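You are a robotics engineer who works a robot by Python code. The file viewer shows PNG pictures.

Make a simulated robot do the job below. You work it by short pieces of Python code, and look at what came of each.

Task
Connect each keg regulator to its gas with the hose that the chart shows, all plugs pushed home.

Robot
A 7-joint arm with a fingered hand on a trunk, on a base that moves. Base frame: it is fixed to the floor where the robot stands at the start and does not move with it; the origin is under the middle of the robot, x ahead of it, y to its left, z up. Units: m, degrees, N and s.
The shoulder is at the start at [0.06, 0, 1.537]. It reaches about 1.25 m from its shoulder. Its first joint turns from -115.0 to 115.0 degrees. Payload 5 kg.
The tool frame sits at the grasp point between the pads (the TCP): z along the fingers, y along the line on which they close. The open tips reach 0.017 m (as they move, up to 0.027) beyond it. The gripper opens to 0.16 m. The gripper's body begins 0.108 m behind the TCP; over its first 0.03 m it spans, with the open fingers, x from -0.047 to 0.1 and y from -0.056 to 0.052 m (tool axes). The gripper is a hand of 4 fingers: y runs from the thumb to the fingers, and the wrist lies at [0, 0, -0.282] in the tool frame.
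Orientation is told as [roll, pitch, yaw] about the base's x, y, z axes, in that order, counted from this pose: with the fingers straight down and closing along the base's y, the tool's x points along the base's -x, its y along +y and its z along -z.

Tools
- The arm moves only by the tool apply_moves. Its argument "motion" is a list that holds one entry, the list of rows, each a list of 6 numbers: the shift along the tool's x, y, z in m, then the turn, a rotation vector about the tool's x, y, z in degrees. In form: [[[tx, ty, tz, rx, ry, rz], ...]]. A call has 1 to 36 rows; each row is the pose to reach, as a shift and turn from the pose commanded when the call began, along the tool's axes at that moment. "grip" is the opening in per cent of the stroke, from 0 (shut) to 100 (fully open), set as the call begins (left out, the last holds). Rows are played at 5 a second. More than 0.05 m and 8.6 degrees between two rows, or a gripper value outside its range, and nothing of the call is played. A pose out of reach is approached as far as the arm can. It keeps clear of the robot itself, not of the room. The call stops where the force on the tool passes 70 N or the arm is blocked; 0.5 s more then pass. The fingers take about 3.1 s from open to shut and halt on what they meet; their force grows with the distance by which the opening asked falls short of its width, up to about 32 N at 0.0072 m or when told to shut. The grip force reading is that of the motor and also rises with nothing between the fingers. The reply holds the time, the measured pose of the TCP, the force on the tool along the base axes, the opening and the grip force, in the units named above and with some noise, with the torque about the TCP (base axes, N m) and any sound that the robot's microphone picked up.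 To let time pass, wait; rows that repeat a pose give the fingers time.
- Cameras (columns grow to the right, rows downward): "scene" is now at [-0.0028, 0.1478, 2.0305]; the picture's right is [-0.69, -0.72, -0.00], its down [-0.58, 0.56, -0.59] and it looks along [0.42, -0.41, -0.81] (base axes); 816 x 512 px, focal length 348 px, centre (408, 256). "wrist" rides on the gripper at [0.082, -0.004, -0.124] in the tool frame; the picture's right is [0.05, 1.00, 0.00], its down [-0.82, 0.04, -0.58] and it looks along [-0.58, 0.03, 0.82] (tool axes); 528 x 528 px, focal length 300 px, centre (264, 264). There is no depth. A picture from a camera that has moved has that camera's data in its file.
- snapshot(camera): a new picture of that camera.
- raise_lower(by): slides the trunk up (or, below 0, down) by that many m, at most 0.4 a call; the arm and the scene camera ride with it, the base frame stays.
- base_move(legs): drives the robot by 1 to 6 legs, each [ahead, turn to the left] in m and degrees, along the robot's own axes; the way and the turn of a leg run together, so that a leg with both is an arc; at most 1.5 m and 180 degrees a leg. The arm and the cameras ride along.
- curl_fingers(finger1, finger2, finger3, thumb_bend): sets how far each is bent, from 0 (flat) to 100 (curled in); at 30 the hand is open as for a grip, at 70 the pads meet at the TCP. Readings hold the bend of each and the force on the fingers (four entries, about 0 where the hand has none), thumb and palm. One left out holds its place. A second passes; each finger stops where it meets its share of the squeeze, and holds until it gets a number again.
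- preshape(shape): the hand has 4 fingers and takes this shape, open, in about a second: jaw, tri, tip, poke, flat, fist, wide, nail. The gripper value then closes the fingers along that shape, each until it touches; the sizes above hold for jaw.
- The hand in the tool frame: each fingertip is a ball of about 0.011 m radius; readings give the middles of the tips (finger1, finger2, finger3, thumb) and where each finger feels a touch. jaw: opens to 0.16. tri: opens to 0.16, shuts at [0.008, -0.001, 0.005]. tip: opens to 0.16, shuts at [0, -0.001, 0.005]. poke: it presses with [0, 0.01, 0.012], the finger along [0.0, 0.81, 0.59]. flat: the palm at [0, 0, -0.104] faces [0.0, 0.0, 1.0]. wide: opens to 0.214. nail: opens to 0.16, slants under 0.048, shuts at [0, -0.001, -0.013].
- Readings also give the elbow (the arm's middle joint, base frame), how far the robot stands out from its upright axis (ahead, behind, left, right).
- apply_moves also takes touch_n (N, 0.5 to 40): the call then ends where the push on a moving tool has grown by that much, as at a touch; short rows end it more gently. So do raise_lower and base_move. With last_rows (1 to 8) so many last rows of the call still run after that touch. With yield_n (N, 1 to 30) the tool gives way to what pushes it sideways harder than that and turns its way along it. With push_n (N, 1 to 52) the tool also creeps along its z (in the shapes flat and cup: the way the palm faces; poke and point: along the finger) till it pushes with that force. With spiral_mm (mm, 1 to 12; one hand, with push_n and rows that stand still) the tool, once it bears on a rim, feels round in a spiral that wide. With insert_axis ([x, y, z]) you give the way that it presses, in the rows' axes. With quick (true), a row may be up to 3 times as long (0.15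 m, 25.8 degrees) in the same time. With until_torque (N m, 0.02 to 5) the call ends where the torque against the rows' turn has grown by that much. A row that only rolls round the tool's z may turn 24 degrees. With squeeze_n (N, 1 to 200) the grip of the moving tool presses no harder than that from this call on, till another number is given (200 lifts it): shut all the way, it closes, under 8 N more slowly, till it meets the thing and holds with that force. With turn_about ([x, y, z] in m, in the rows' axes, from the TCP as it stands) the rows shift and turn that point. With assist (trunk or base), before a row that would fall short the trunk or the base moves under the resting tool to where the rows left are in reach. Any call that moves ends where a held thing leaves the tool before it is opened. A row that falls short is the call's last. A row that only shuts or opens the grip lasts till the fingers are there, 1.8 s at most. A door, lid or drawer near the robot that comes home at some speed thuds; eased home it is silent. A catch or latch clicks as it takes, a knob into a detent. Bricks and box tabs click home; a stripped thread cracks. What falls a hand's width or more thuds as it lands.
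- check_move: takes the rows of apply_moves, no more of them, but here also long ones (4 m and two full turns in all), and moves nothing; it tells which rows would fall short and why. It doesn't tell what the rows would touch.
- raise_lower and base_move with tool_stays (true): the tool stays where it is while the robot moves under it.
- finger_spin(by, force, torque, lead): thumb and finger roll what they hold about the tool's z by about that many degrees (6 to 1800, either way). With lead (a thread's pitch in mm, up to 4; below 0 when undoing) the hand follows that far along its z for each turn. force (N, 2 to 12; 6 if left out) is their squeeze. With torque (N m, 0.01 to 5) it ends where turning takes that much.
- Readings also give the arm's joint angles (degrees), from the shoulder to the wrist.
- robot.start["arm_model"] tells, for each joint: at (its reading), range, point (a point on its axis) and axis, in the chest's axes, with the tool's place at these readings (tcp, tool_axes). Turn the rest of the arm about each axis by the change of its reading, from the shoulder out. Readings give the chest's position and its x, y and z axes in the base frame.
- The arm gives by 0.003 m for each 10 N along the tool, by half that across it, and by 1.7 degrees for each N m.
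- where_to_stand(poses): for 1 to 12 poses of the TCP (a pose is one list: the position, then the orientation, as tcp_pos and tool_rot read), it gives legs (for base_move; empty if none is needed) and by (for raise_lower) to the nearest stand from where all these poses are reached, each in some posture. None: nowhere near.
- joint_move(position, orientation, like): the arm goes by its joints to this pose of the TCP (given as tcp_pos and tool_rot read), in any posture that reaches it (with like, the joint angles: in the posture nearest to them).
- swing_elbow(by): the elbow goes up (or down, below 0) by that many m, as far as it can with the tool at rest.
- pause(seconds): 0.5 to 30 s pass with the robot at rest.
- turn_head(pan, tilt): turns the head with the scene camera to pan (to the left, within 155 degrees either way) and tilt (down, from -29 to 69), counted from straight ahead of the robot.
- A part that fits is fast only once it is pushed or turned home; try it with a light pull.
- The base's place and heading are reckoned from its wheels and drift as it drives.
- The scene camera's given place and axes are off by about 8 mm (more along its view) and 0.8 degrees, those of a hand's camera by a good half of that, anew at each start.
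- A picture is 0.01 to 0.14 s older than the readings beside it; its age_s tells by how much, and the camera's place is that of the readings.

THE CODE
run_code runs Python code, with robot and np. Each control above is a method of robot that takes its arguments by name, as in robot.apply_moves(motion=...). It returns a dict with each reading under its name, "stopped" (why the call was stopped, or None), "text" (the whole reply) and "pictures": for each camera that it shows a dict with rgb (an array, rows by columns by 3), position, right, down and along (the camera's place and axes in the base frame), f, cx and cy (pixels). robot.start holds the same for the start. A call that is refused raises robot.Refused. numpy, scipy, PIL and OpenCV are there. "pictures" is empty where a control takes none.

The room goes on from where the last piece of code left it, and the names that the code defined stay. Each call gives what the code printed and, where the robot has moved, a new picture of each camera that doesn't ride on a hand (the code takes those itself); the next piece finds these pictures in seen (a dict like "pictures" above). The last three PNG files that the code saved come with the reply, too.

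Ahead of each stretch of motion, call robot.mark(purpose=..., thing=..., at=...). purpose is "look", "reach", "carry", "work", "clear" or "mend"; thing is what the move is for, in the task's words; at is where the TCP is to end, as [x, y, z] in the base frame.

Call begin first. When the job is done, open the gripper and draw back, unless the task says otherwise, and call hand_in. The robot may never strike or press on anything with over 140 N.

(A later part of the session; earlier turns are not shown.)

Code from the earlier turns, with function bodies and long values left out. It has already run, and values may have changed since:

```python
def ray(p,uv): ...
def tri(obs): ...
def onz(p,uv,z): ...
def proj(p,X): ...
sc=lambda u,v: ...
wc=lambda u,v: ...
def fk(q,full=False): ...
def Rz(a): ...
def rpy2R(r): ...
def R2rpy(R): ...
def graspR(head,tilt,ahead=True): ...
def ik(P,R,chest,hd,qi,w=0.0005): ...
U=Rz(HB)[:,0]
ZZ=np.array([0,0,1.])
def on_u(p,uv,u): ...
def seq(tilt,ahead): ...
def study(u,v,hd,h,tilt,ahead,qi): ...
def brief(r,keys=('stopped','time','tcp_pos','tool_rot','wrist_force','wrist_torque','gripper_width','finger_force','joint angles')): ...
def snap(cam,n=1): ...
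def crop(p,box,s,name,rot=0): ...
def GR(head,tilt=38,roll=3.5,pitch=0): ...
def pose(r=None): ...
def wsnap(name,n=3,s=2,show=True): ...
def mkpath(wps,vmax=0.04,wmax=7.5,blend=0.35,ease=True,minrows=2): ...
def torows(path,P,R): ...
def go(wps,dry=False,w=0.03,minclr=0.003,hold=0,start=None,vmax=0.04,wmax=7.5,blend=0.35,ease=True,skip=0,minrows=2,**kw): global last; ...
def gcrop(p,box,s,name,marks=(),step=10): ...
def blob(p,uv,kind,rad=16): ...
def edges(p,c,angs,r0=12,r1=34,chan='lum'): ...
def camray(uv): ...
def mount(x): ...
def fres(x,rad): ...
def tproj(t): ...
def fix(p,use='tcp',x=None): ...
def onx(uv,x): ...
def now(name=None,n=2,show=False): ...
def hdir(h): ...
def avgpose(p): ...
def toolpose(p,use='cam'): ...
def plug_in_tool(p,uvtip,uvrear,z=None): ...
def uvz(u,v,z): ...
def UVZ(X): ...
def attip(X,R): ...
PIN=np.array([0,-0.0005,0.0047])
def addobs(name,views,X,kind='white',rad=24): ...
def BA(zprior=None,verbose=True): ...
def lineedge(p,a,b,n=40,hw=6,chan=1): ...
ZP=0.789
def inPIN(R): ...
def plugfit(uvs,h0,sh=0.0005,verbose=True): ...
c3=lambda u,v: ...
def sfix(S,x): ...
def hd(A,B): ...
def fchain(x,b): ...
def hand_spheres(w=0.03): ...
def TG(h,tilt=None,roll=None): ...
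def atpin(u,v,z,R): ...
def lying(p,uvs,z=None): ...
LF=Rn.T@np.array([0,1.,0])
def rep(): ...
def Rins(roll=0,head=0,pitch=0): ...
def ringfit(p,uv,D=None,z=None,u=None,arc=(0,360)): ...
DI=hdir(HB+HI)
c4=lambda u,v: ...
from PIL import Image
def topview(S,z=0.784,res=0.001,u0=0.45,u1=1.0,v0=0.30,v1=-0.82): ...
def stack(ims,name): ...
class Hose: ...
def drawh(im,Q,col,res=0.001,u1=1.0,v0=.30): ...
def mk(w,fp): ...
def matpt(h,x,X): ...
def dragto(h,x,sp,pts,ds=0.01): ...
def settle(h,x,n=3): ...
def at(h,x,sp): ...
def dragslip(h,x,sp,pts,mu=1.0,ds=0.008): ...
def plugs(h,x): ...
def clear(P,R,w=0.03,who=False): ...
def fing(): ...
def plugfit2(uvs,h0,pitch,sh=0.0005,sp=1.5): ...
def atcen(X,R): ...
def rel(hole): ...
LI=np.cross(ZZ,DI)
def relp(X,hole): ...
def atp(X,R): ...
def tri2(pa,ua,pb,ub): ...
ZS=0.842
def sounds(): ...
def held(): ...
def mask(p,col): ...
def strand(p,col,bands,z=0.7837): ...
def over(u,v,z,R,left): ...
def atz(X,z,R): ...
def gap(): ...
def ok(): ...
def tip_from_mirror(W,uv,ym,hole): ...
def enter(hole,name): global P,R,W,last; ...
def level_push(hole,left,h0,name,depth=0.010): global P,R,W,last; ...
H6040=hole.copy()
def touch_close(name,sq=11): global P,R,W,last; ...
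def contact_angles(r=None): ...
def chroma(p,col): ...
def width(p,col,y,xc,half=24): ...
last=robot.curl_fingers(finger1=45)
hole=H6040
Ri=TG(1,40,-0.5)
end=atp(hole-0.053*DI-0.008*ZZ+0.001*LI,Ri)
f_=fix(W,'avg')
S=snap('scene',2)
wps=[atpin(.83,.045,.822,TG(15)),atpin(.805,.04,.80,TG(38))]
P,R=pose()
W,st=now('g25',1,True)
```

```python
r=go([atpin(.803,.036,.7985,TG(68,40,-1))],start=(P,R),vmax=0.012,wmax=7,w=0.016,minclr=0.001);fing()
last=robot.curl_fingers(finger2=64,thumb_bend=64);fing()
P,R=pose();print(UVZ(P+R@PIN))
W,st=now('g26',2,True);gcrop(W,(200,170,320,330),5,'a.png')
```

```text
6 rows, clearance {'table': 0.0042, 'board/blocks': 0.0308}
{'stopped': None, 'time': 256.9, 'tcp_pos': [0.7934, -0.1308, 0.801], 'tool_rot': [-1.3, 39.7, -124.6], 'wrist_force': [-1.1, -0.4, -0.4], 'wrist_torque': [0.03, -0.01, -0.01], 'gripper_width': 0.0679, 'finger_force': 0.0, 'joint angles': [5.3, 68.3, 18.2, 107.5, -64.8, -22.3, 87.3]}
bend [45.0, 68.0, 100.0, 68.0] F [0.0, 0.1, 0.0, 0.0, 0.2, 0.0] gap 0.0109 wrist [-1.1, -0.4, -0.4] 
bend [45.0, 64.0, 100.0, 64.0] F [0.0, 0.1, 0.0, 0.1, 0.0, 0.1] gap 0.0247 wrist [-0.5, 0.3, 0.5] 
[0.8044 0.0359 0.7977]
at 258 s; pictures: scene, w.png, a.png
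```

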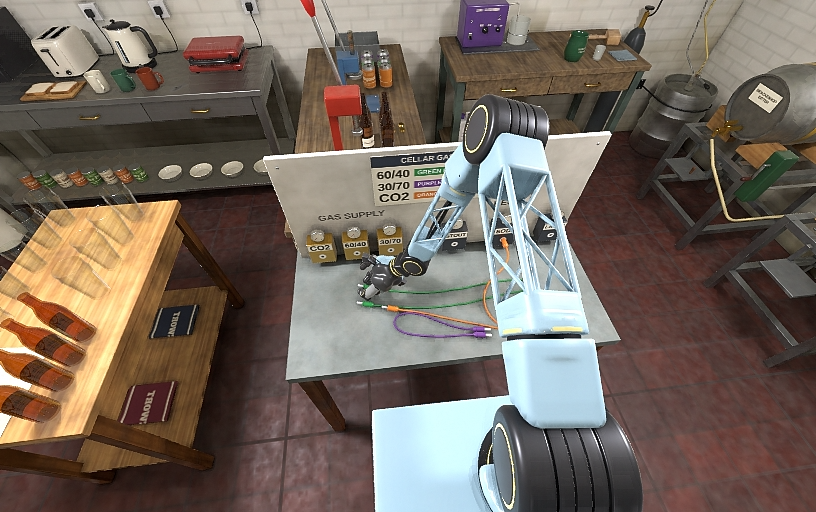

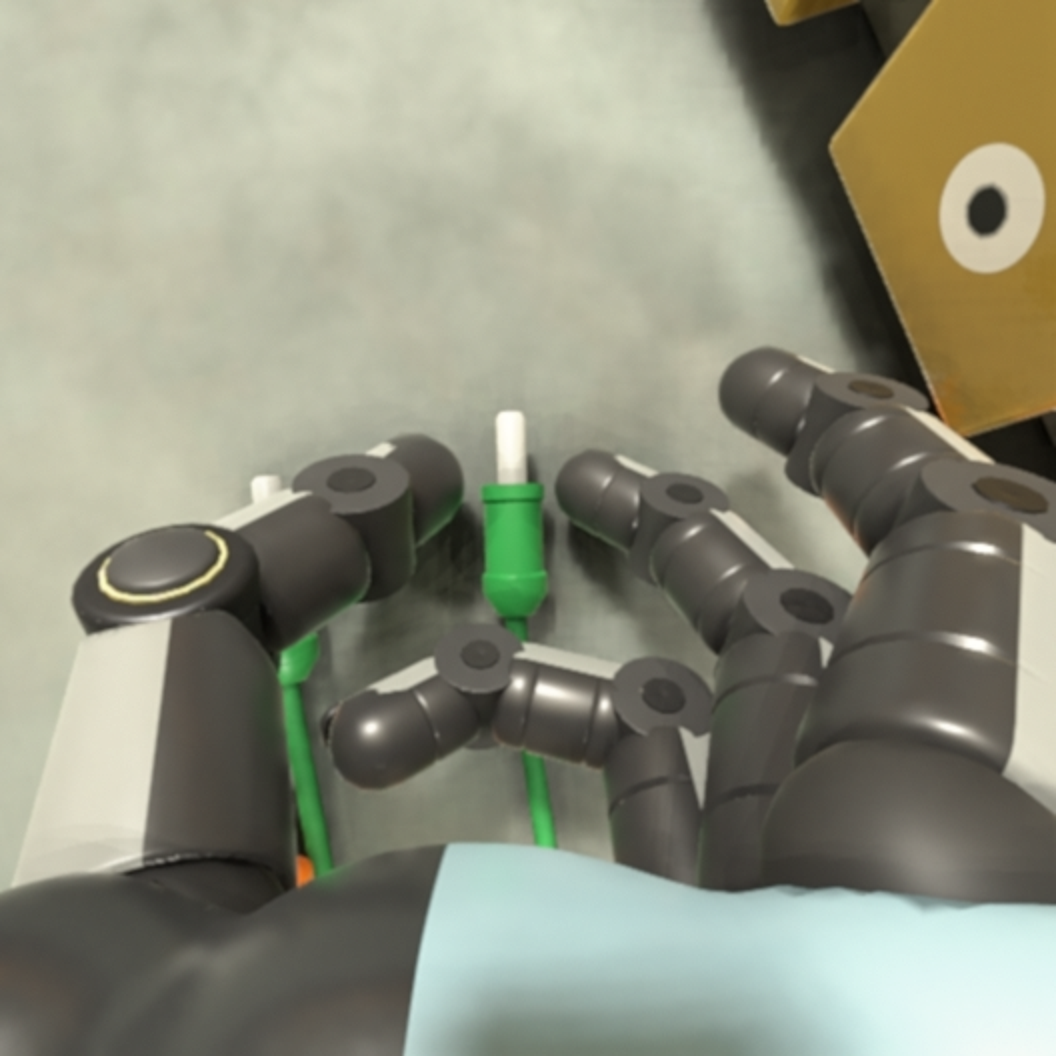

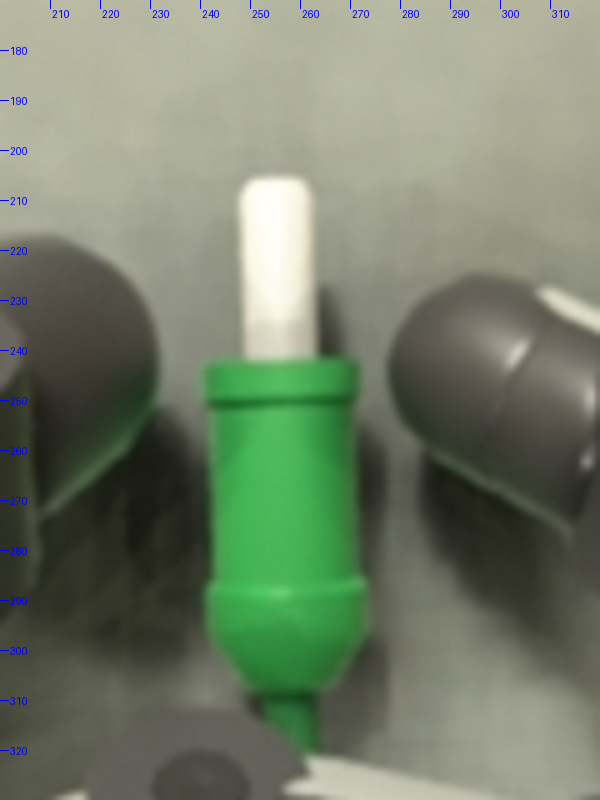

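```python
T,d,h=lying(W,[(255,205.3),(256.2,249.5),(258,308)]);c=T-0.039*d
f_=fix(W,'avg');Ta=onz(f_,(133,238),ZP+.0025);Hb=onz(f_,(146,341),ZP);dd=Ta-Hb;dd[2]=0;print(np.linalg.norm(dd));dd/=np.linalg.norm(dd)
sb=Ta-0.037*dd;print(UVZ(Ta),hd(Ta,Hb),UVZ(sb))
R0=TG(h,40,-1)
r=go([atz(c,.7985,R0)],start=(P,R),vmax=0.008,w=0.024,ease=False);P,R=pose();print(UVZ(P+R@PIN),UVZ(c))
def touch_close(name,sq=11,num=70):
    global last,P,R,W
    P,R=pose();z0=(P+R@PIN)[2];n=int(np.ceil((z0-.7985)/0.004))
    zs=list(np.linspace(z0,.7985,n+1)[1:])+list(np.arange(.7973,.7924,-0.0012)) if z0>.799 else list(np.arange(z0-0.0012,.7924,-0.0012))
    last=robot.apply_moves(motion=[torows([(P+(z-z0)*ZZ,R) for z in zs],P,R)],touch_n=1.6,squeeze_n=sq);fing()
    P,R=pose();print('touch',UVZ(P+R@PIN),last['stopped'] is not None)
    last=robot.curl_fingers(finger2=num,thumb_bend=num);fing()
    if not held():
        P,R=pose();last=robot.apply_moves(motion=[torows([(P+0.0007*ZZ,R)],P,R)]);last=robot.curl_fingers(finger2=num,thumb_bend=num);fing()
    P,R=pose();print('closed',UVZ(P+R@PIN))
    W,_=now(name,1);gcrop(W,(200,140,320,300),5,'a.png')
touch_close('g27')
```

```text
tip [0.8116 0.0567 0.789 ] heading 72.5 len 0.0554
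0.05496665951414354
[0.7441 0.0604 0.7915] 78.7 [0.7369 0.0241 0.7915]
3 rows, clearance {'table': 0.0036, 'board/blocks': 0.0306}
{'stopped': None, 'time': 259.1, 'tcp_pos': [0.7881, -0.1457, 0.8022], 'tool_rot': [-1.3, 40.2, -119.8], 'wrist_force': [-0.2, 0.3, 0.0], 'wrist_torque': [0.0, -0.01, -0.04], 'gripper_width': 0.0752, 'finger_force': 0.0, 'joint angles': [9.8, 69.4, 20.6, 106.3, -79.8, -20.3, 94.4]}
[0.8016 0.0202 0.7986] [0.7999 0.0195 0.789 ]
bend [45.0, 64.0, 100.0, 64.0] F [0.0, 0.4, 0.0, 0.0, 0.9, 0.0] gap 0.0259 wrist [-0.9, 0.4, 0.4] 
touch [0.8007 0.0202 0.7945] False
bend [45.0, 67.0, 100.0, 67.0] F [0.1, 2.6, 0.0, 0.0, 3.1, 0.0] gap 0.0166 wrist [0.3, -0.5, 4.1] 
bend [45.0, 66.0, 100.0, 69.0] F [0.0, 11.0, 0.0, 0.1, 7.0, 0.0] gap 0.0128 wrist [-0.4, 0.6, 2.6] 
closed [0.8    0.0195 0.7967]
at 263 s; pictures: scene, a.png
```

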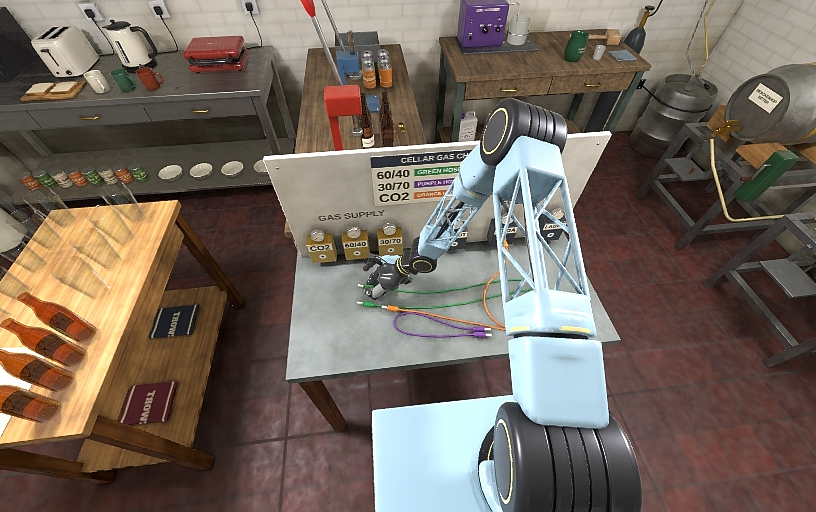

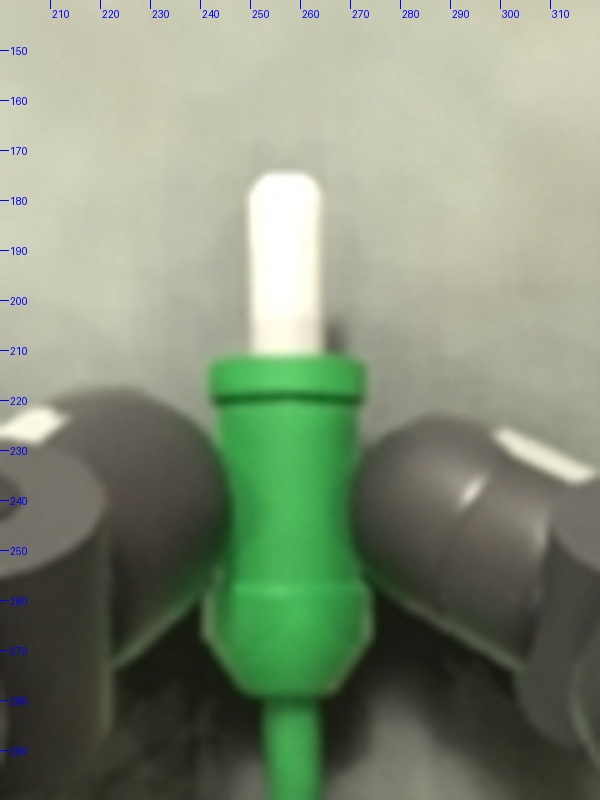

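```python
q=UVZ(P+R@PIN);R1=TG(70,40,-1);B1=[45]
robot.mark(purpose='work',thing='green hose plug',at=[float(x) for x in atz(sb,.805,R1)[0]])
r=go([atpin(q[0]-.004,q[1],.813,R),atz(sb+0.012*U,.819,R1),atz(sb,.817,R1)],start=(P,R),vmax=0.025,w=0.016,ease=False);fing()
P,R=pose();print(UVZ(P+R@PIN),last['touch'])
shots=[]
if ok() and held():
    shots.append(now('g28',1)[0]);P0=atz(sb,.817,R1)[0]
    for z in (.8105,.808,.8055):
        P,R=pose();tgt=atz(sb,z,R)
        last=robot.apply_moves(motion=[torows([tgt],P,R)] if z<.81 else [torows([atz(sb,.8135,R),tgt],P,R)]);P,R=pose();print(UVZ(P+R@PIN),end=' ');fing();print('   ',last['touch'][1],last['touch'][3],last['fingertips'][1],last['fingertips'][3])
        shots.append(now('g28_%d'%(z*1e4),1)[0])
        if not ok():break
def side(shots,box,s,name):
    ims=[]
    for p_ in shots:gcrop(p_,box,s,'t.png');ims.append(Image.open('t.png').copy())
    o=Image.new('RGB',(sum(i.width for i in ims),ims[0].height));x=0
    for i in ims:o.paste(i,(x,0));x+=i.width
    o.save(name)
if shots:side(shots,(218,155,298,295),5,'a.png')
```

```text
3 rows, clearance {'table': 0.0197, 'board/blocks': 0.0471}
{'stopped': None, 'time': 264.2, 'tcp_pos': [0.7244, -0.1303, 0.8195], 'tool_rot': [-1.2, 39.8, -122.1], 'wrist_force': [-0.3, -0.7, 0.1], 'wrist_torque': [-0.02, 0.0, 0.0], 'gripper_width': 0.065, 'finger_force': 7.1, 'joint angles': [5.3, 65.0, 16.3, 117.2, -58.0, -27.1, 77.7]}
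bend [45.0, 64.0, 100.0, 70.0] F [0.0, 7.5, 0.0, 0.0, 6.7, 0.0] gap 0.013 wrist [-0.3, -0.7, 0.1] 
[0.7363 0.0223 0.8159] [None, [-0.0011, 0.0129, 0.0081], None, [-0.0016, -0.0051, 0.0082]]
[0.7373 0.0267 0.8101] bend [45.0, 64.0, 100.0, 70.0] F [0.0, 7.8, 0.1, 0.0, 7.1, 0.0] gap 0.0134 wrist [-0.1, -0.2, 0.8] 
    [-0.0005, 0.0128, 0.0081] [-0.0014, -0.003, 0.0074] [-0.0001, 0.0216, 0.0094] [0.0011, -0.0138, 0.0038]
[0.738  0.0252 0.8078] bend [45.0, 64.0, 100.0, 70.0] F [0.1, 8.2, 0.1, 0.1, 7.9, 0.1] gap 0.0134 wrist [0.6, 0.4, 4.5] 
    [-0.002, 0.0128, 0.0081] [-0.0022, -0.0059, 0.0093] [-0.0001, 0.0216, 0.0094] [0.0011, -0.0138, 0.0038]
[0.7362 0.0235 0.8065] bend [45.0, 64.0, 100.0, 70.0] F [0.0, 9.0, 0.0, 0.0, 8.1, 0.0] gap 0.0136 wrist [3.1, 2.3, 6.1] 
    [-0.0015, 0.0142, 0.0074] [-0.0024, -0.0069, 0.0105] [0.0009, 0.0224, 0.0091] [0.0007, -0.0132, 0.0041]
at 267 s; pictures: scene, t.png, a.png
```

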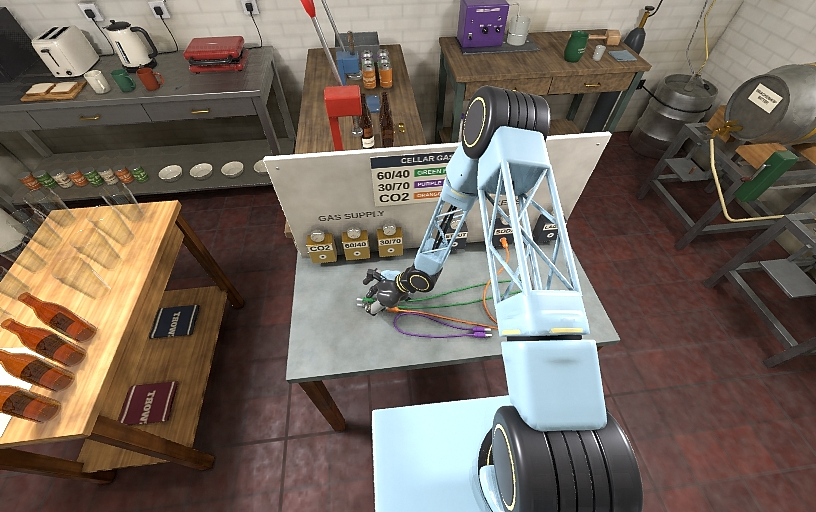

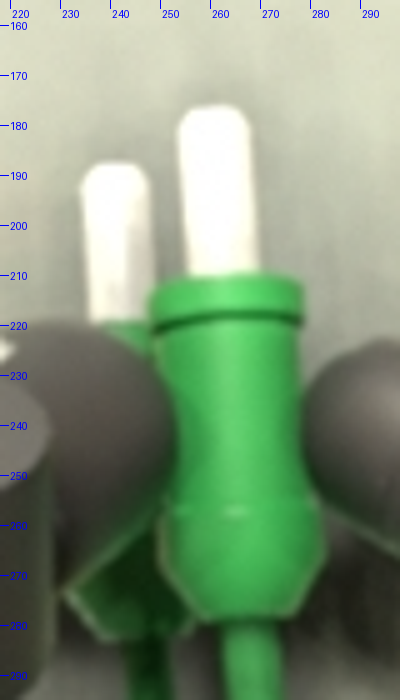

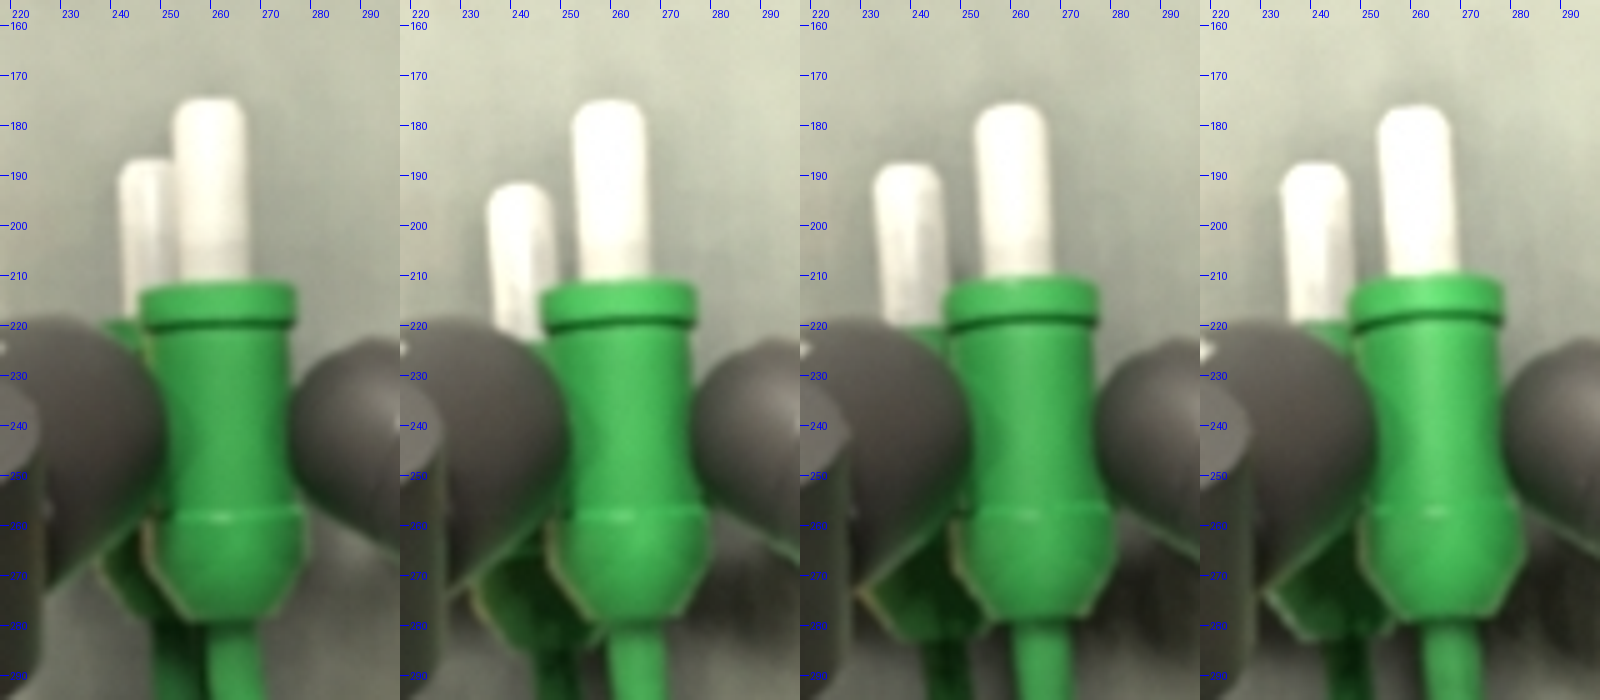

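```python
W=shots[-1];f_=fix(W,'avg');P,R=pose();pin=P+R@PIN
mine=onz(f_,(265.3,243),pin[2]-0.006);Ta=onz(f_,(240.8,187.3),ZP+.0025);Hb=onz(f_,(246.3,283),ZP);dd=Ta-Hb;dd[2]=0;dd/=np.linalg.norm(dd);sb=Ta-0.036*dd
sh=sb-mine;sh[2]=0;print(UVZ(mine),UVZ(sb),UVZ(sh))
path=[(P+0.006*ZZ+0.15*sh,R),(P+0.008*ZZ+sh,R),(P+0.006*ZZ+sh,R)]
last=robot.apply_moves(motion=[torows(path,P,R)]);fing();P,R=pose();print(UVZ(P+R@PIN),UVZ(pin+sh))
shots=[now('g29',1)[0]]
if ok():
    e=pin+sh-(P+R@PIN);e[2]=0;z0=(P+R@PIN)[2]
    last=robot.apply_moves(motion=[torows([(P+e+(z-z0)*ZZ,R) for z in (.8095,.807,.8045)],P,R)]);P,R=pose();print(UVZ(P+R@PIN),end=' ');fing();print('   ',last['touch'][1],last['touch'][3],last['fingertips'][1],last['fingertips'][3])
    shots.append(now('g30',1)[0])
side(shots,(218,155,298,295),6,'a.png')
```

```text
[0.743  0.0229 0.8005] [0.7312 0.0242 0.7915] [-0.0118  0.0013  0.    ]
bend [45.0, 64.0, 100.0, 70.0] F [0.0, 7.8, 0.1, 0.1, 7.1, 0.0] gap 0.0136 wrist [0.2, 0.5, 1.0] 
[0.7234 0.0248 0.8114] [0.7244 0.0248 0.8065]
[0.7248 0.0254 0.8067] bend [45.0, 67.0, 100.0, 70.0] F [0.0, 2.2, 0.0, 0.0, 2.3, 0.0] gap 0.0094 wrist [-0.4, -0.8, 0.8] 
    [0.0, 0.0096, 0.0074] [0.0001, -0.0087, 0.0079] [-0.0001, 0.0165, 0.007] [0.0003, -0.0149, 0.0047]
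at 269 s; pictures: scene, t.png, a.png
```

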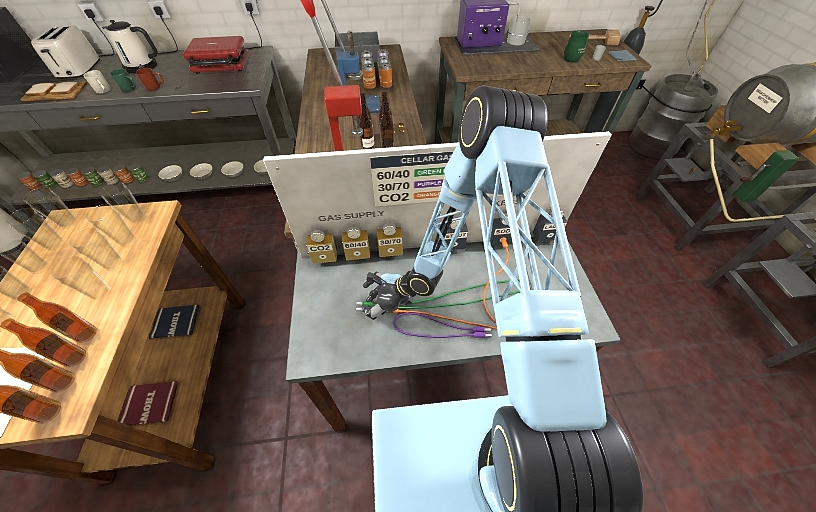

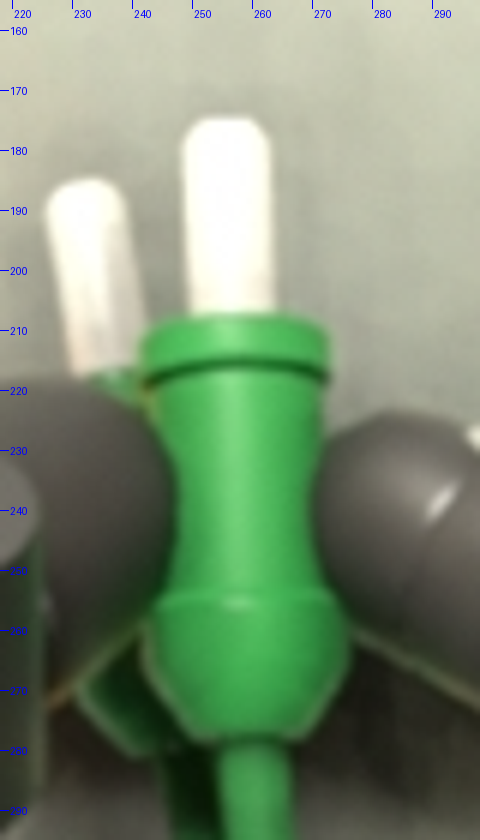

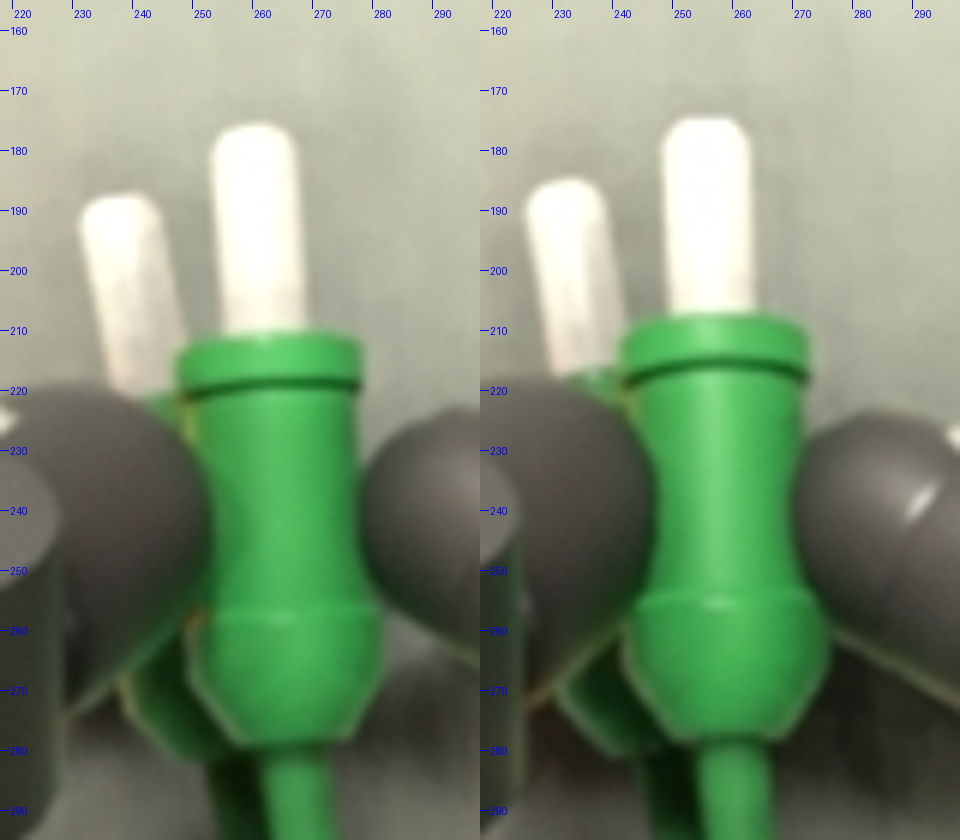

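```python
P,R=pose()
last=robot.apply_moves(motion=[torows([(P+0.0005*ZZ,R)]*3,P,R)],squeeze_n=20);fing();print('   ',last['touch'][1],last['touch'][3],last['fingertips'][1],last['fingertips'][3])
shots=[now('g31',1)[0]]
if held():
    P,R=pose();last=robot.apply_moves(motion=[torows([(P+z*ZZ+z*0.5*U,R) for z in (.004,.009,.012)],P,R)]);print(last['stopped']);fing();print('   ',last['touch'][1],last['touch'][3],last['fingertips'][1],last['fingertips'][3])
    shots.append(now('g32',1)[0])
side(shots,(218,155,298,295),6,'a.png');P,R=pose();print(UVZ(P+R@PIN))
```

```text
bend [45.0, 65.0, 100.0, 70.0] F [0.0, 5.4, 0.0, 0.0, 5.7, 0.0] gap 0.0063 wrist [0.4, 0.3, 1.0] 
    [0.0007, 0.0153, 0.0073] [-0.0013, -0.0039, 0.0066] [0.0001, 0.0182, 0.0085] [-0.0004, -0.0101, 0.0028]
None
bend [45.0, 65.0, 100.0, 70.0] F [0.0, 5.1, 0.0, 0.0, 5.0, 0.1] gap 0.0075 wrist [-0.1, 0.0, -0.9] 
    [-0.0001, 0.0153, 0.0076] [-0.0002, -0.0026, 0.0057] [-0.0007, 0.0194, 0.008] [-0.0004, -0.0101, 0.0028]
[0.73   0.0249 0.8179]
at 271 s; pictures: scene, t.png, a.png
```

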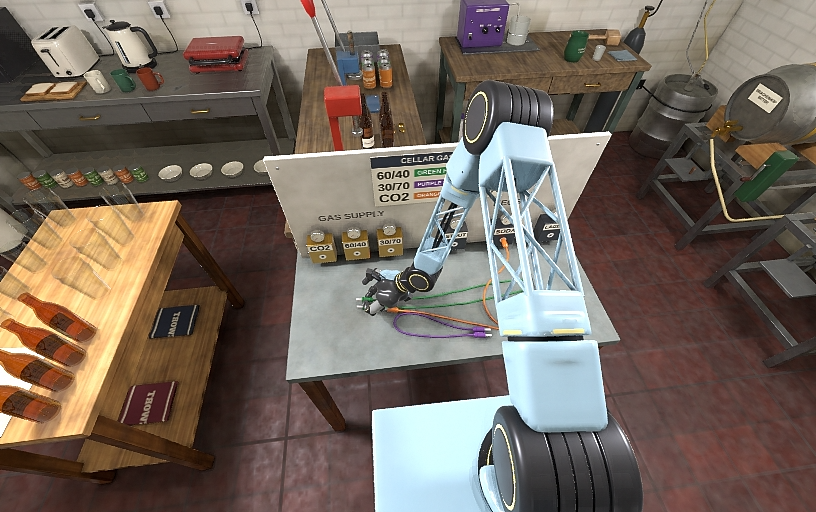

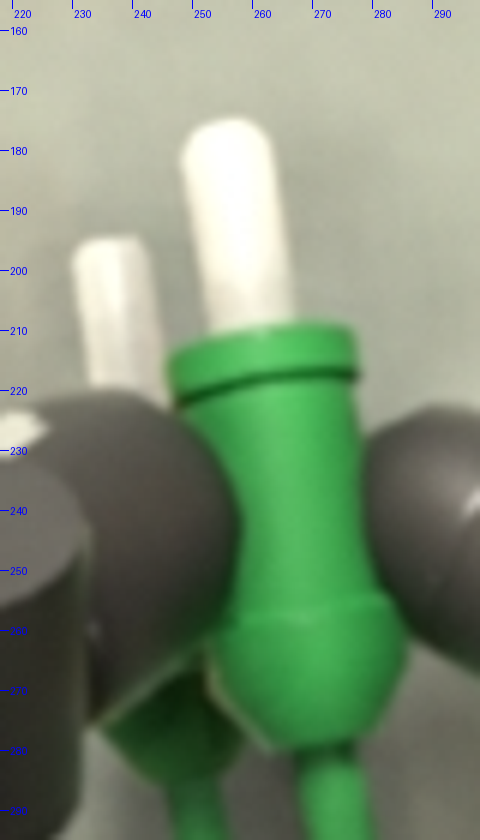

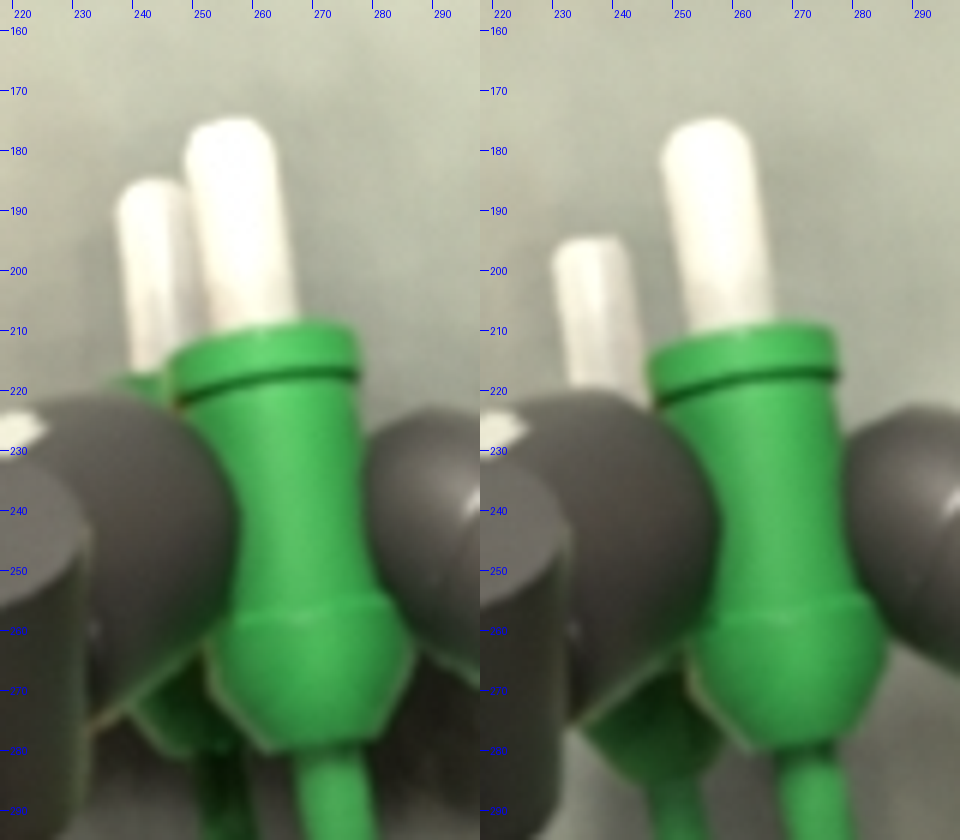

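```python
hole=H6040;B1=[45]
Ri=TG(-6,39,-0.5);CEN=PIN-0.0065*LF
end=(hole-0.049*DI-0.003*ZZ-Ri@CEN,Ri)
wps=[atpin(.76,.03,.834,TG(55)),atpin(.82,.05,.84,TG(18)),end]
robot.mark(purpose='carry',thing='green hose plug to 60/40',at=[float(x) for x in end[0]])
r=go(wps,start=(P,R),vmax=0.025,wmax=7.5,w=0.016,minclr=0.001,hold=1);fing();print('   ',last['touch'][1],last['touch'][3],last['fingertips'][1],last['fingertips'][3])
P,R=pose();print(relp(P+R@PIN,hole))
W,st=now('g33',1,True);f_=fix(W,'avg')
gcrop(W,(210,90,310,290),6,'a.png',marks=[tuple(proj(f_,hole))])
```

```text
13 rows, clearance {'table': 0.0274, 'board/blocks': 0.0198}
{'stopped': None, 'time': 274.1, 'tcp_pos': [0.8536, -0.1178, 0.8428], 'tool_rot': [-0.6, 38.8, 162.2], 'wrist_force': [0.6, -1.1, -1.3], 'wrist_torque': [0.01, 0.0, 0.0], 'gripper_width': 0.0612, 'finger_force': 6.2, 'joint angles': [-31.8, 62.0, -0.2, 106.9, 47.4, -30.4, 77.8]}
bend [45.0, 64.0, 100.0, 70.0] F [0.0, 6.4, 0.1, 0.0, 6.2, 0.1] gap 0.0092 wrist [0.6, -1.1, -1.3] 
    [0.0006, 0.0163, 0.0066] [0.0011, -0.0024, 0.0051] [-0.0002, 0.0215, 0.0086] [0.0, -0.0097, 0.0023]
[-0.0489  0.0078 -0.0029]
at 275 s; pictures: scene, w.png, a.png
```

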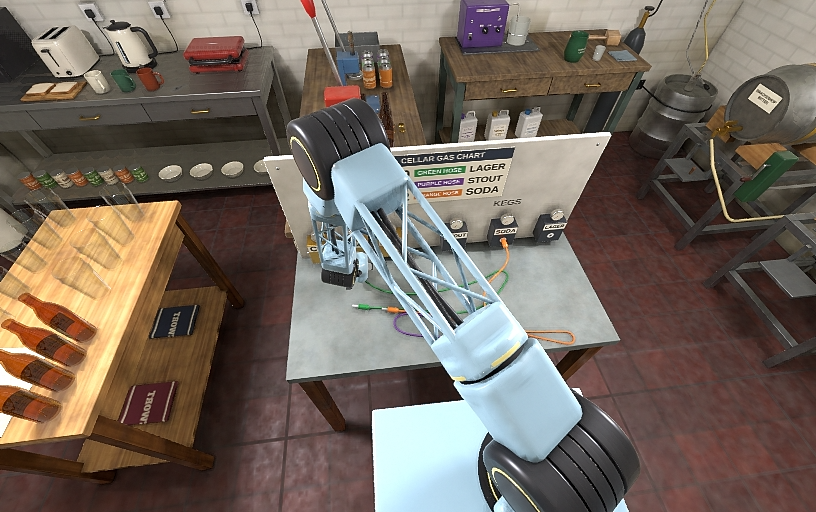

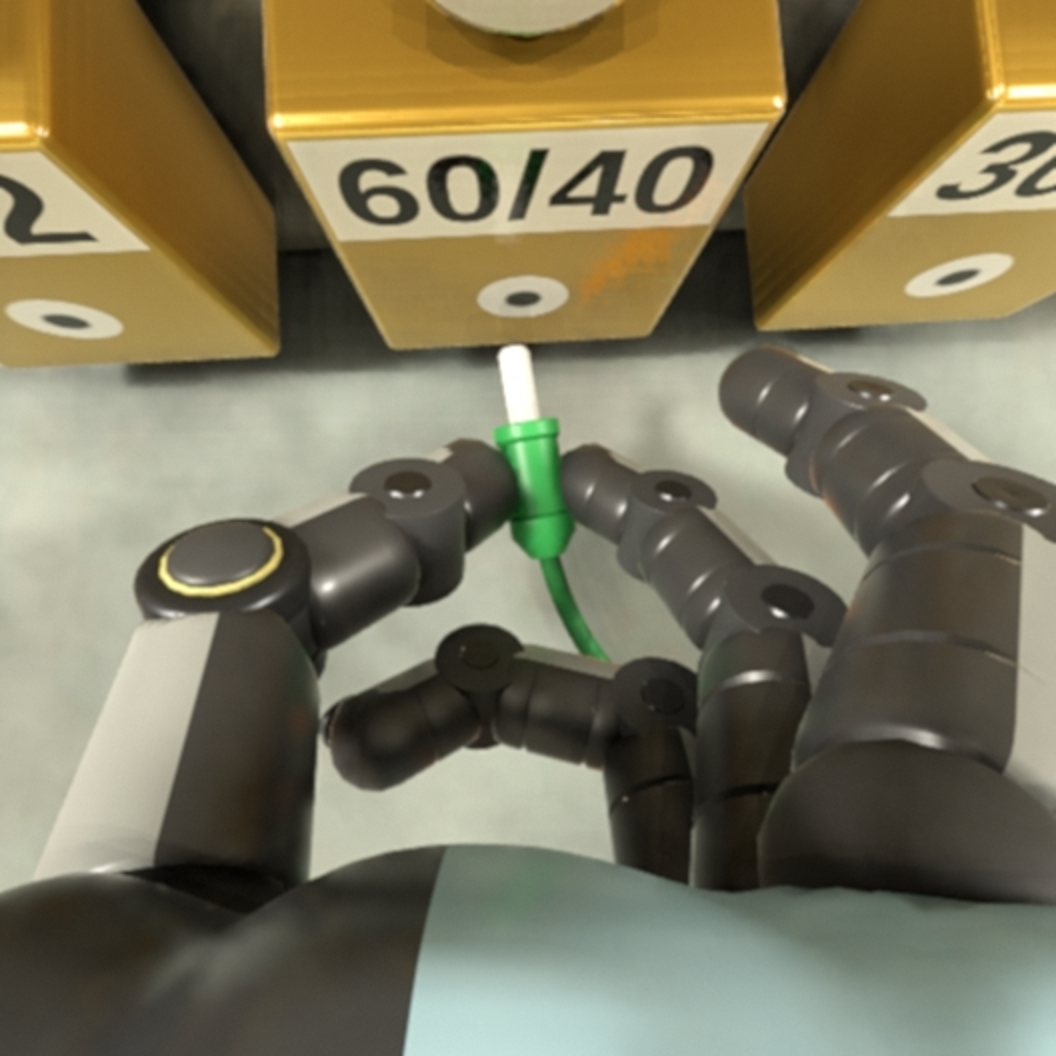

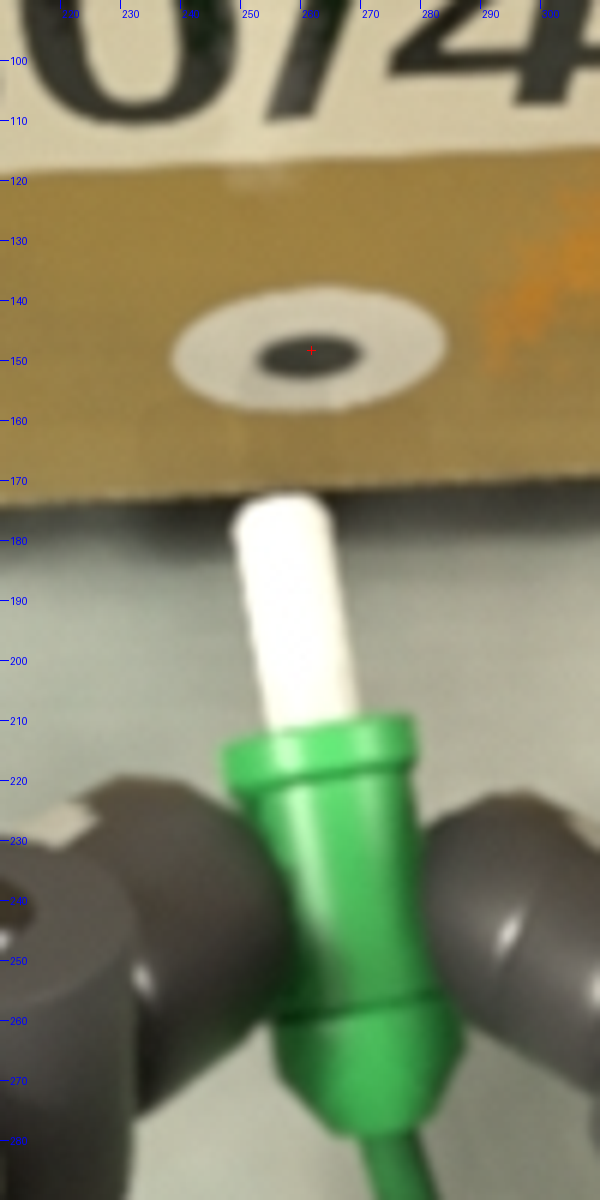

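```python
import inspect
W,st=now('g34',2,True)
gcrop(W,(210,100,320,300),5,'a.png')
f_=fix(W,'avg')
P,R=pose()
print(relp(P+R@PIN,hole), hole, onz(f_,(261.5,149.2),ZS), relp(onz(f_,(261.5,149.2),ZS),hole))
for ym in (119,121,123):
    X=tip_from_mirror(W,(257,172),ym,hole);print(ym,relp(X,hole))
for z in (0.838,0.84,0.842,0.844,0.846):
    X=onz(f_,(257,172),z);print(z,relp(X,hole))
for uv in ((263.5,219.7),(269.5,250),(273.5,279)):
    for z in (0.834,0.837,0.84,0.843):
        print(uv,z,relp(onz(f_,uv,z),hole))
print(last['fingertips'])
```

```text
[-0.0489  0.0078 -0.0029] [ 0.9031 -0.135   0.842 ] [ 0.9027 -0.1346  0.842 ] [-0.0004  0.0003  0.    ]
119 [-0.0138  0.0035  0.0038]
121 [-0.0133  0.0034  0.0026]
123 [-0.0129  0.0034  0.0014]
0.838 [-0.0108  0.0032 -0.004 ]
0.84 [-0.0116  0.0033 -0.002 ]
0.842 [-0.0123  0.0033  0.    ]
0.844 [-0.0131  0.0034  0.002 ]
0.846 [-0.0138  0.0035  0.004 ]
(263.5, 219.7) 0.834 [-0.0356  0.0013 -0.008 ]
(263.5, 219.7) 0.837 [-0.0362  0.0014 -0.005 ]
(263.5, 219.7) 0.84 [-0.0368  0.0015 -0.002 ]
(263.5, 219.7) 0.843 [-0.0375  0.0016  0.001 ]
(269.5, 250) 0.834 [-0.0521 -0.0009 -0.008 ]
(269.5, 250) 0.837 [-0.0524 -0.0007 -0.005 ]
(269.5, 250) 0.84 [-0.0527 -0.0006 -0.002 ]
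(269.5, 250) 0.843 [-0.053  -0.0004  0.001 ]
(273.5, 279) 0.834 [-0.0676 -0.002  -0.008 ]
(273.5, 279) 0.837 [-0.0676 -0.0018 -0.005 ]
(273.5, 279) 0.84 [-0.0677 -0.0016 -0.002 ]
(273.5, 279) 0.843 [-0.0677 -0.0014  0.001 ]
[[0.0298, 0.0601, 0.0063], [-0.0002, 0.0215, 0.0086], [-0.0295, -0.0247, -0.0531], [0.0, -0.0097, 0.0023]]
at 278 s; pictures: w.png, a.png
```

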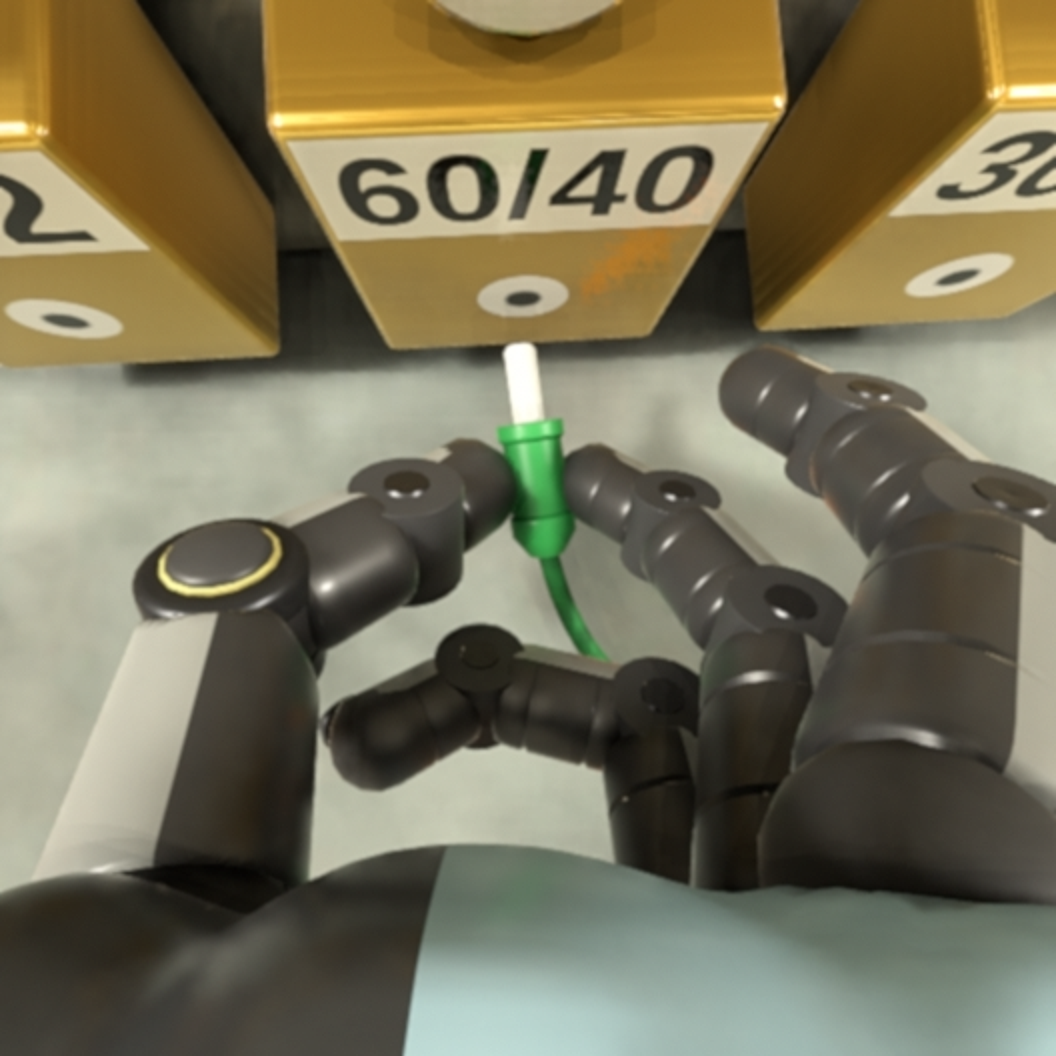

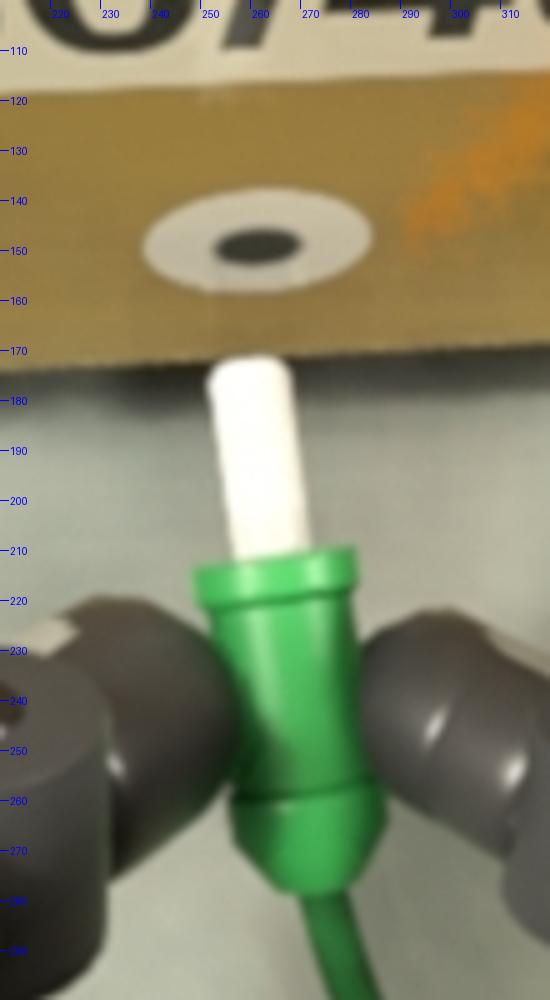

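```python
P,R=pose()
X=tip_from_mirror(W,(259.7,171.7),121,hole);print(relp(X,hole))
tip=hole-0.0130*DI+relp(X,hole)[1]*LI+0.002*ZZ
TIPt=R.T@(tip-P);print(TIPt)
R1=TG(-11.5,37,-0.5)
robot.mark(purpose='carry',thing='green hose plug to the 60/40 socket',at=[float(x) for x in attip(hole+0.005*DI,R1)[0]])
go([attip(hole-0.004*DI,R1)],start=(P,R),vmax=0.004,wmax=2.0,w=0.016,minclr=0.0,ease=False,hold=0);fing()
P,R=pose();print('tip',relp(P+R@TIPt,hole),'pinch',relp(P+R@PIN,hole))
W,st=now('g35',2,True);f_=fix(W,'avg')
gcrop(W,(210,110,320,300),5,'a.png',marks=[tuple(proj(f_,hole)),tuple(proj(f_,P+R@TIPt))])
```

```text
[-0.0132  0.002   0.0026]
[0.0314 0.0011 0.0237]
4 rows, clearance {'table': 0.0441, 'board/blocks': 0.0162}
{'stopped': None, 'time': 279.9, 'tcp_pos': [0.8628, -0.1189, 0.8422], 'tool_rot': [-1.0, 37.2, 156.3], 'wrist_force': [0.1, -0.3, -0.7], 'wrist_torque': [0.02, 0.02, 0.04], 'gripper_width': 0.0616, 'finger_force': 7.6, 'joint angles': [-34.5, 62.5, -2.9, 103.6, 58.6, -26.4, 73.8]}
bend [45.0, 63.0, 100.0, 70.0] F [0.0, 7.7, 0.0, 0.0, 7.7, 0.1] gap 0.0116 wrist [0.1, -0.3, -0.7] 
tip [-0.0045 -0.0012  0.0003] pinch [-0.0397  0.0082 -0.0035]
at 281 s; pictures: scene, w.png, a.png
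```

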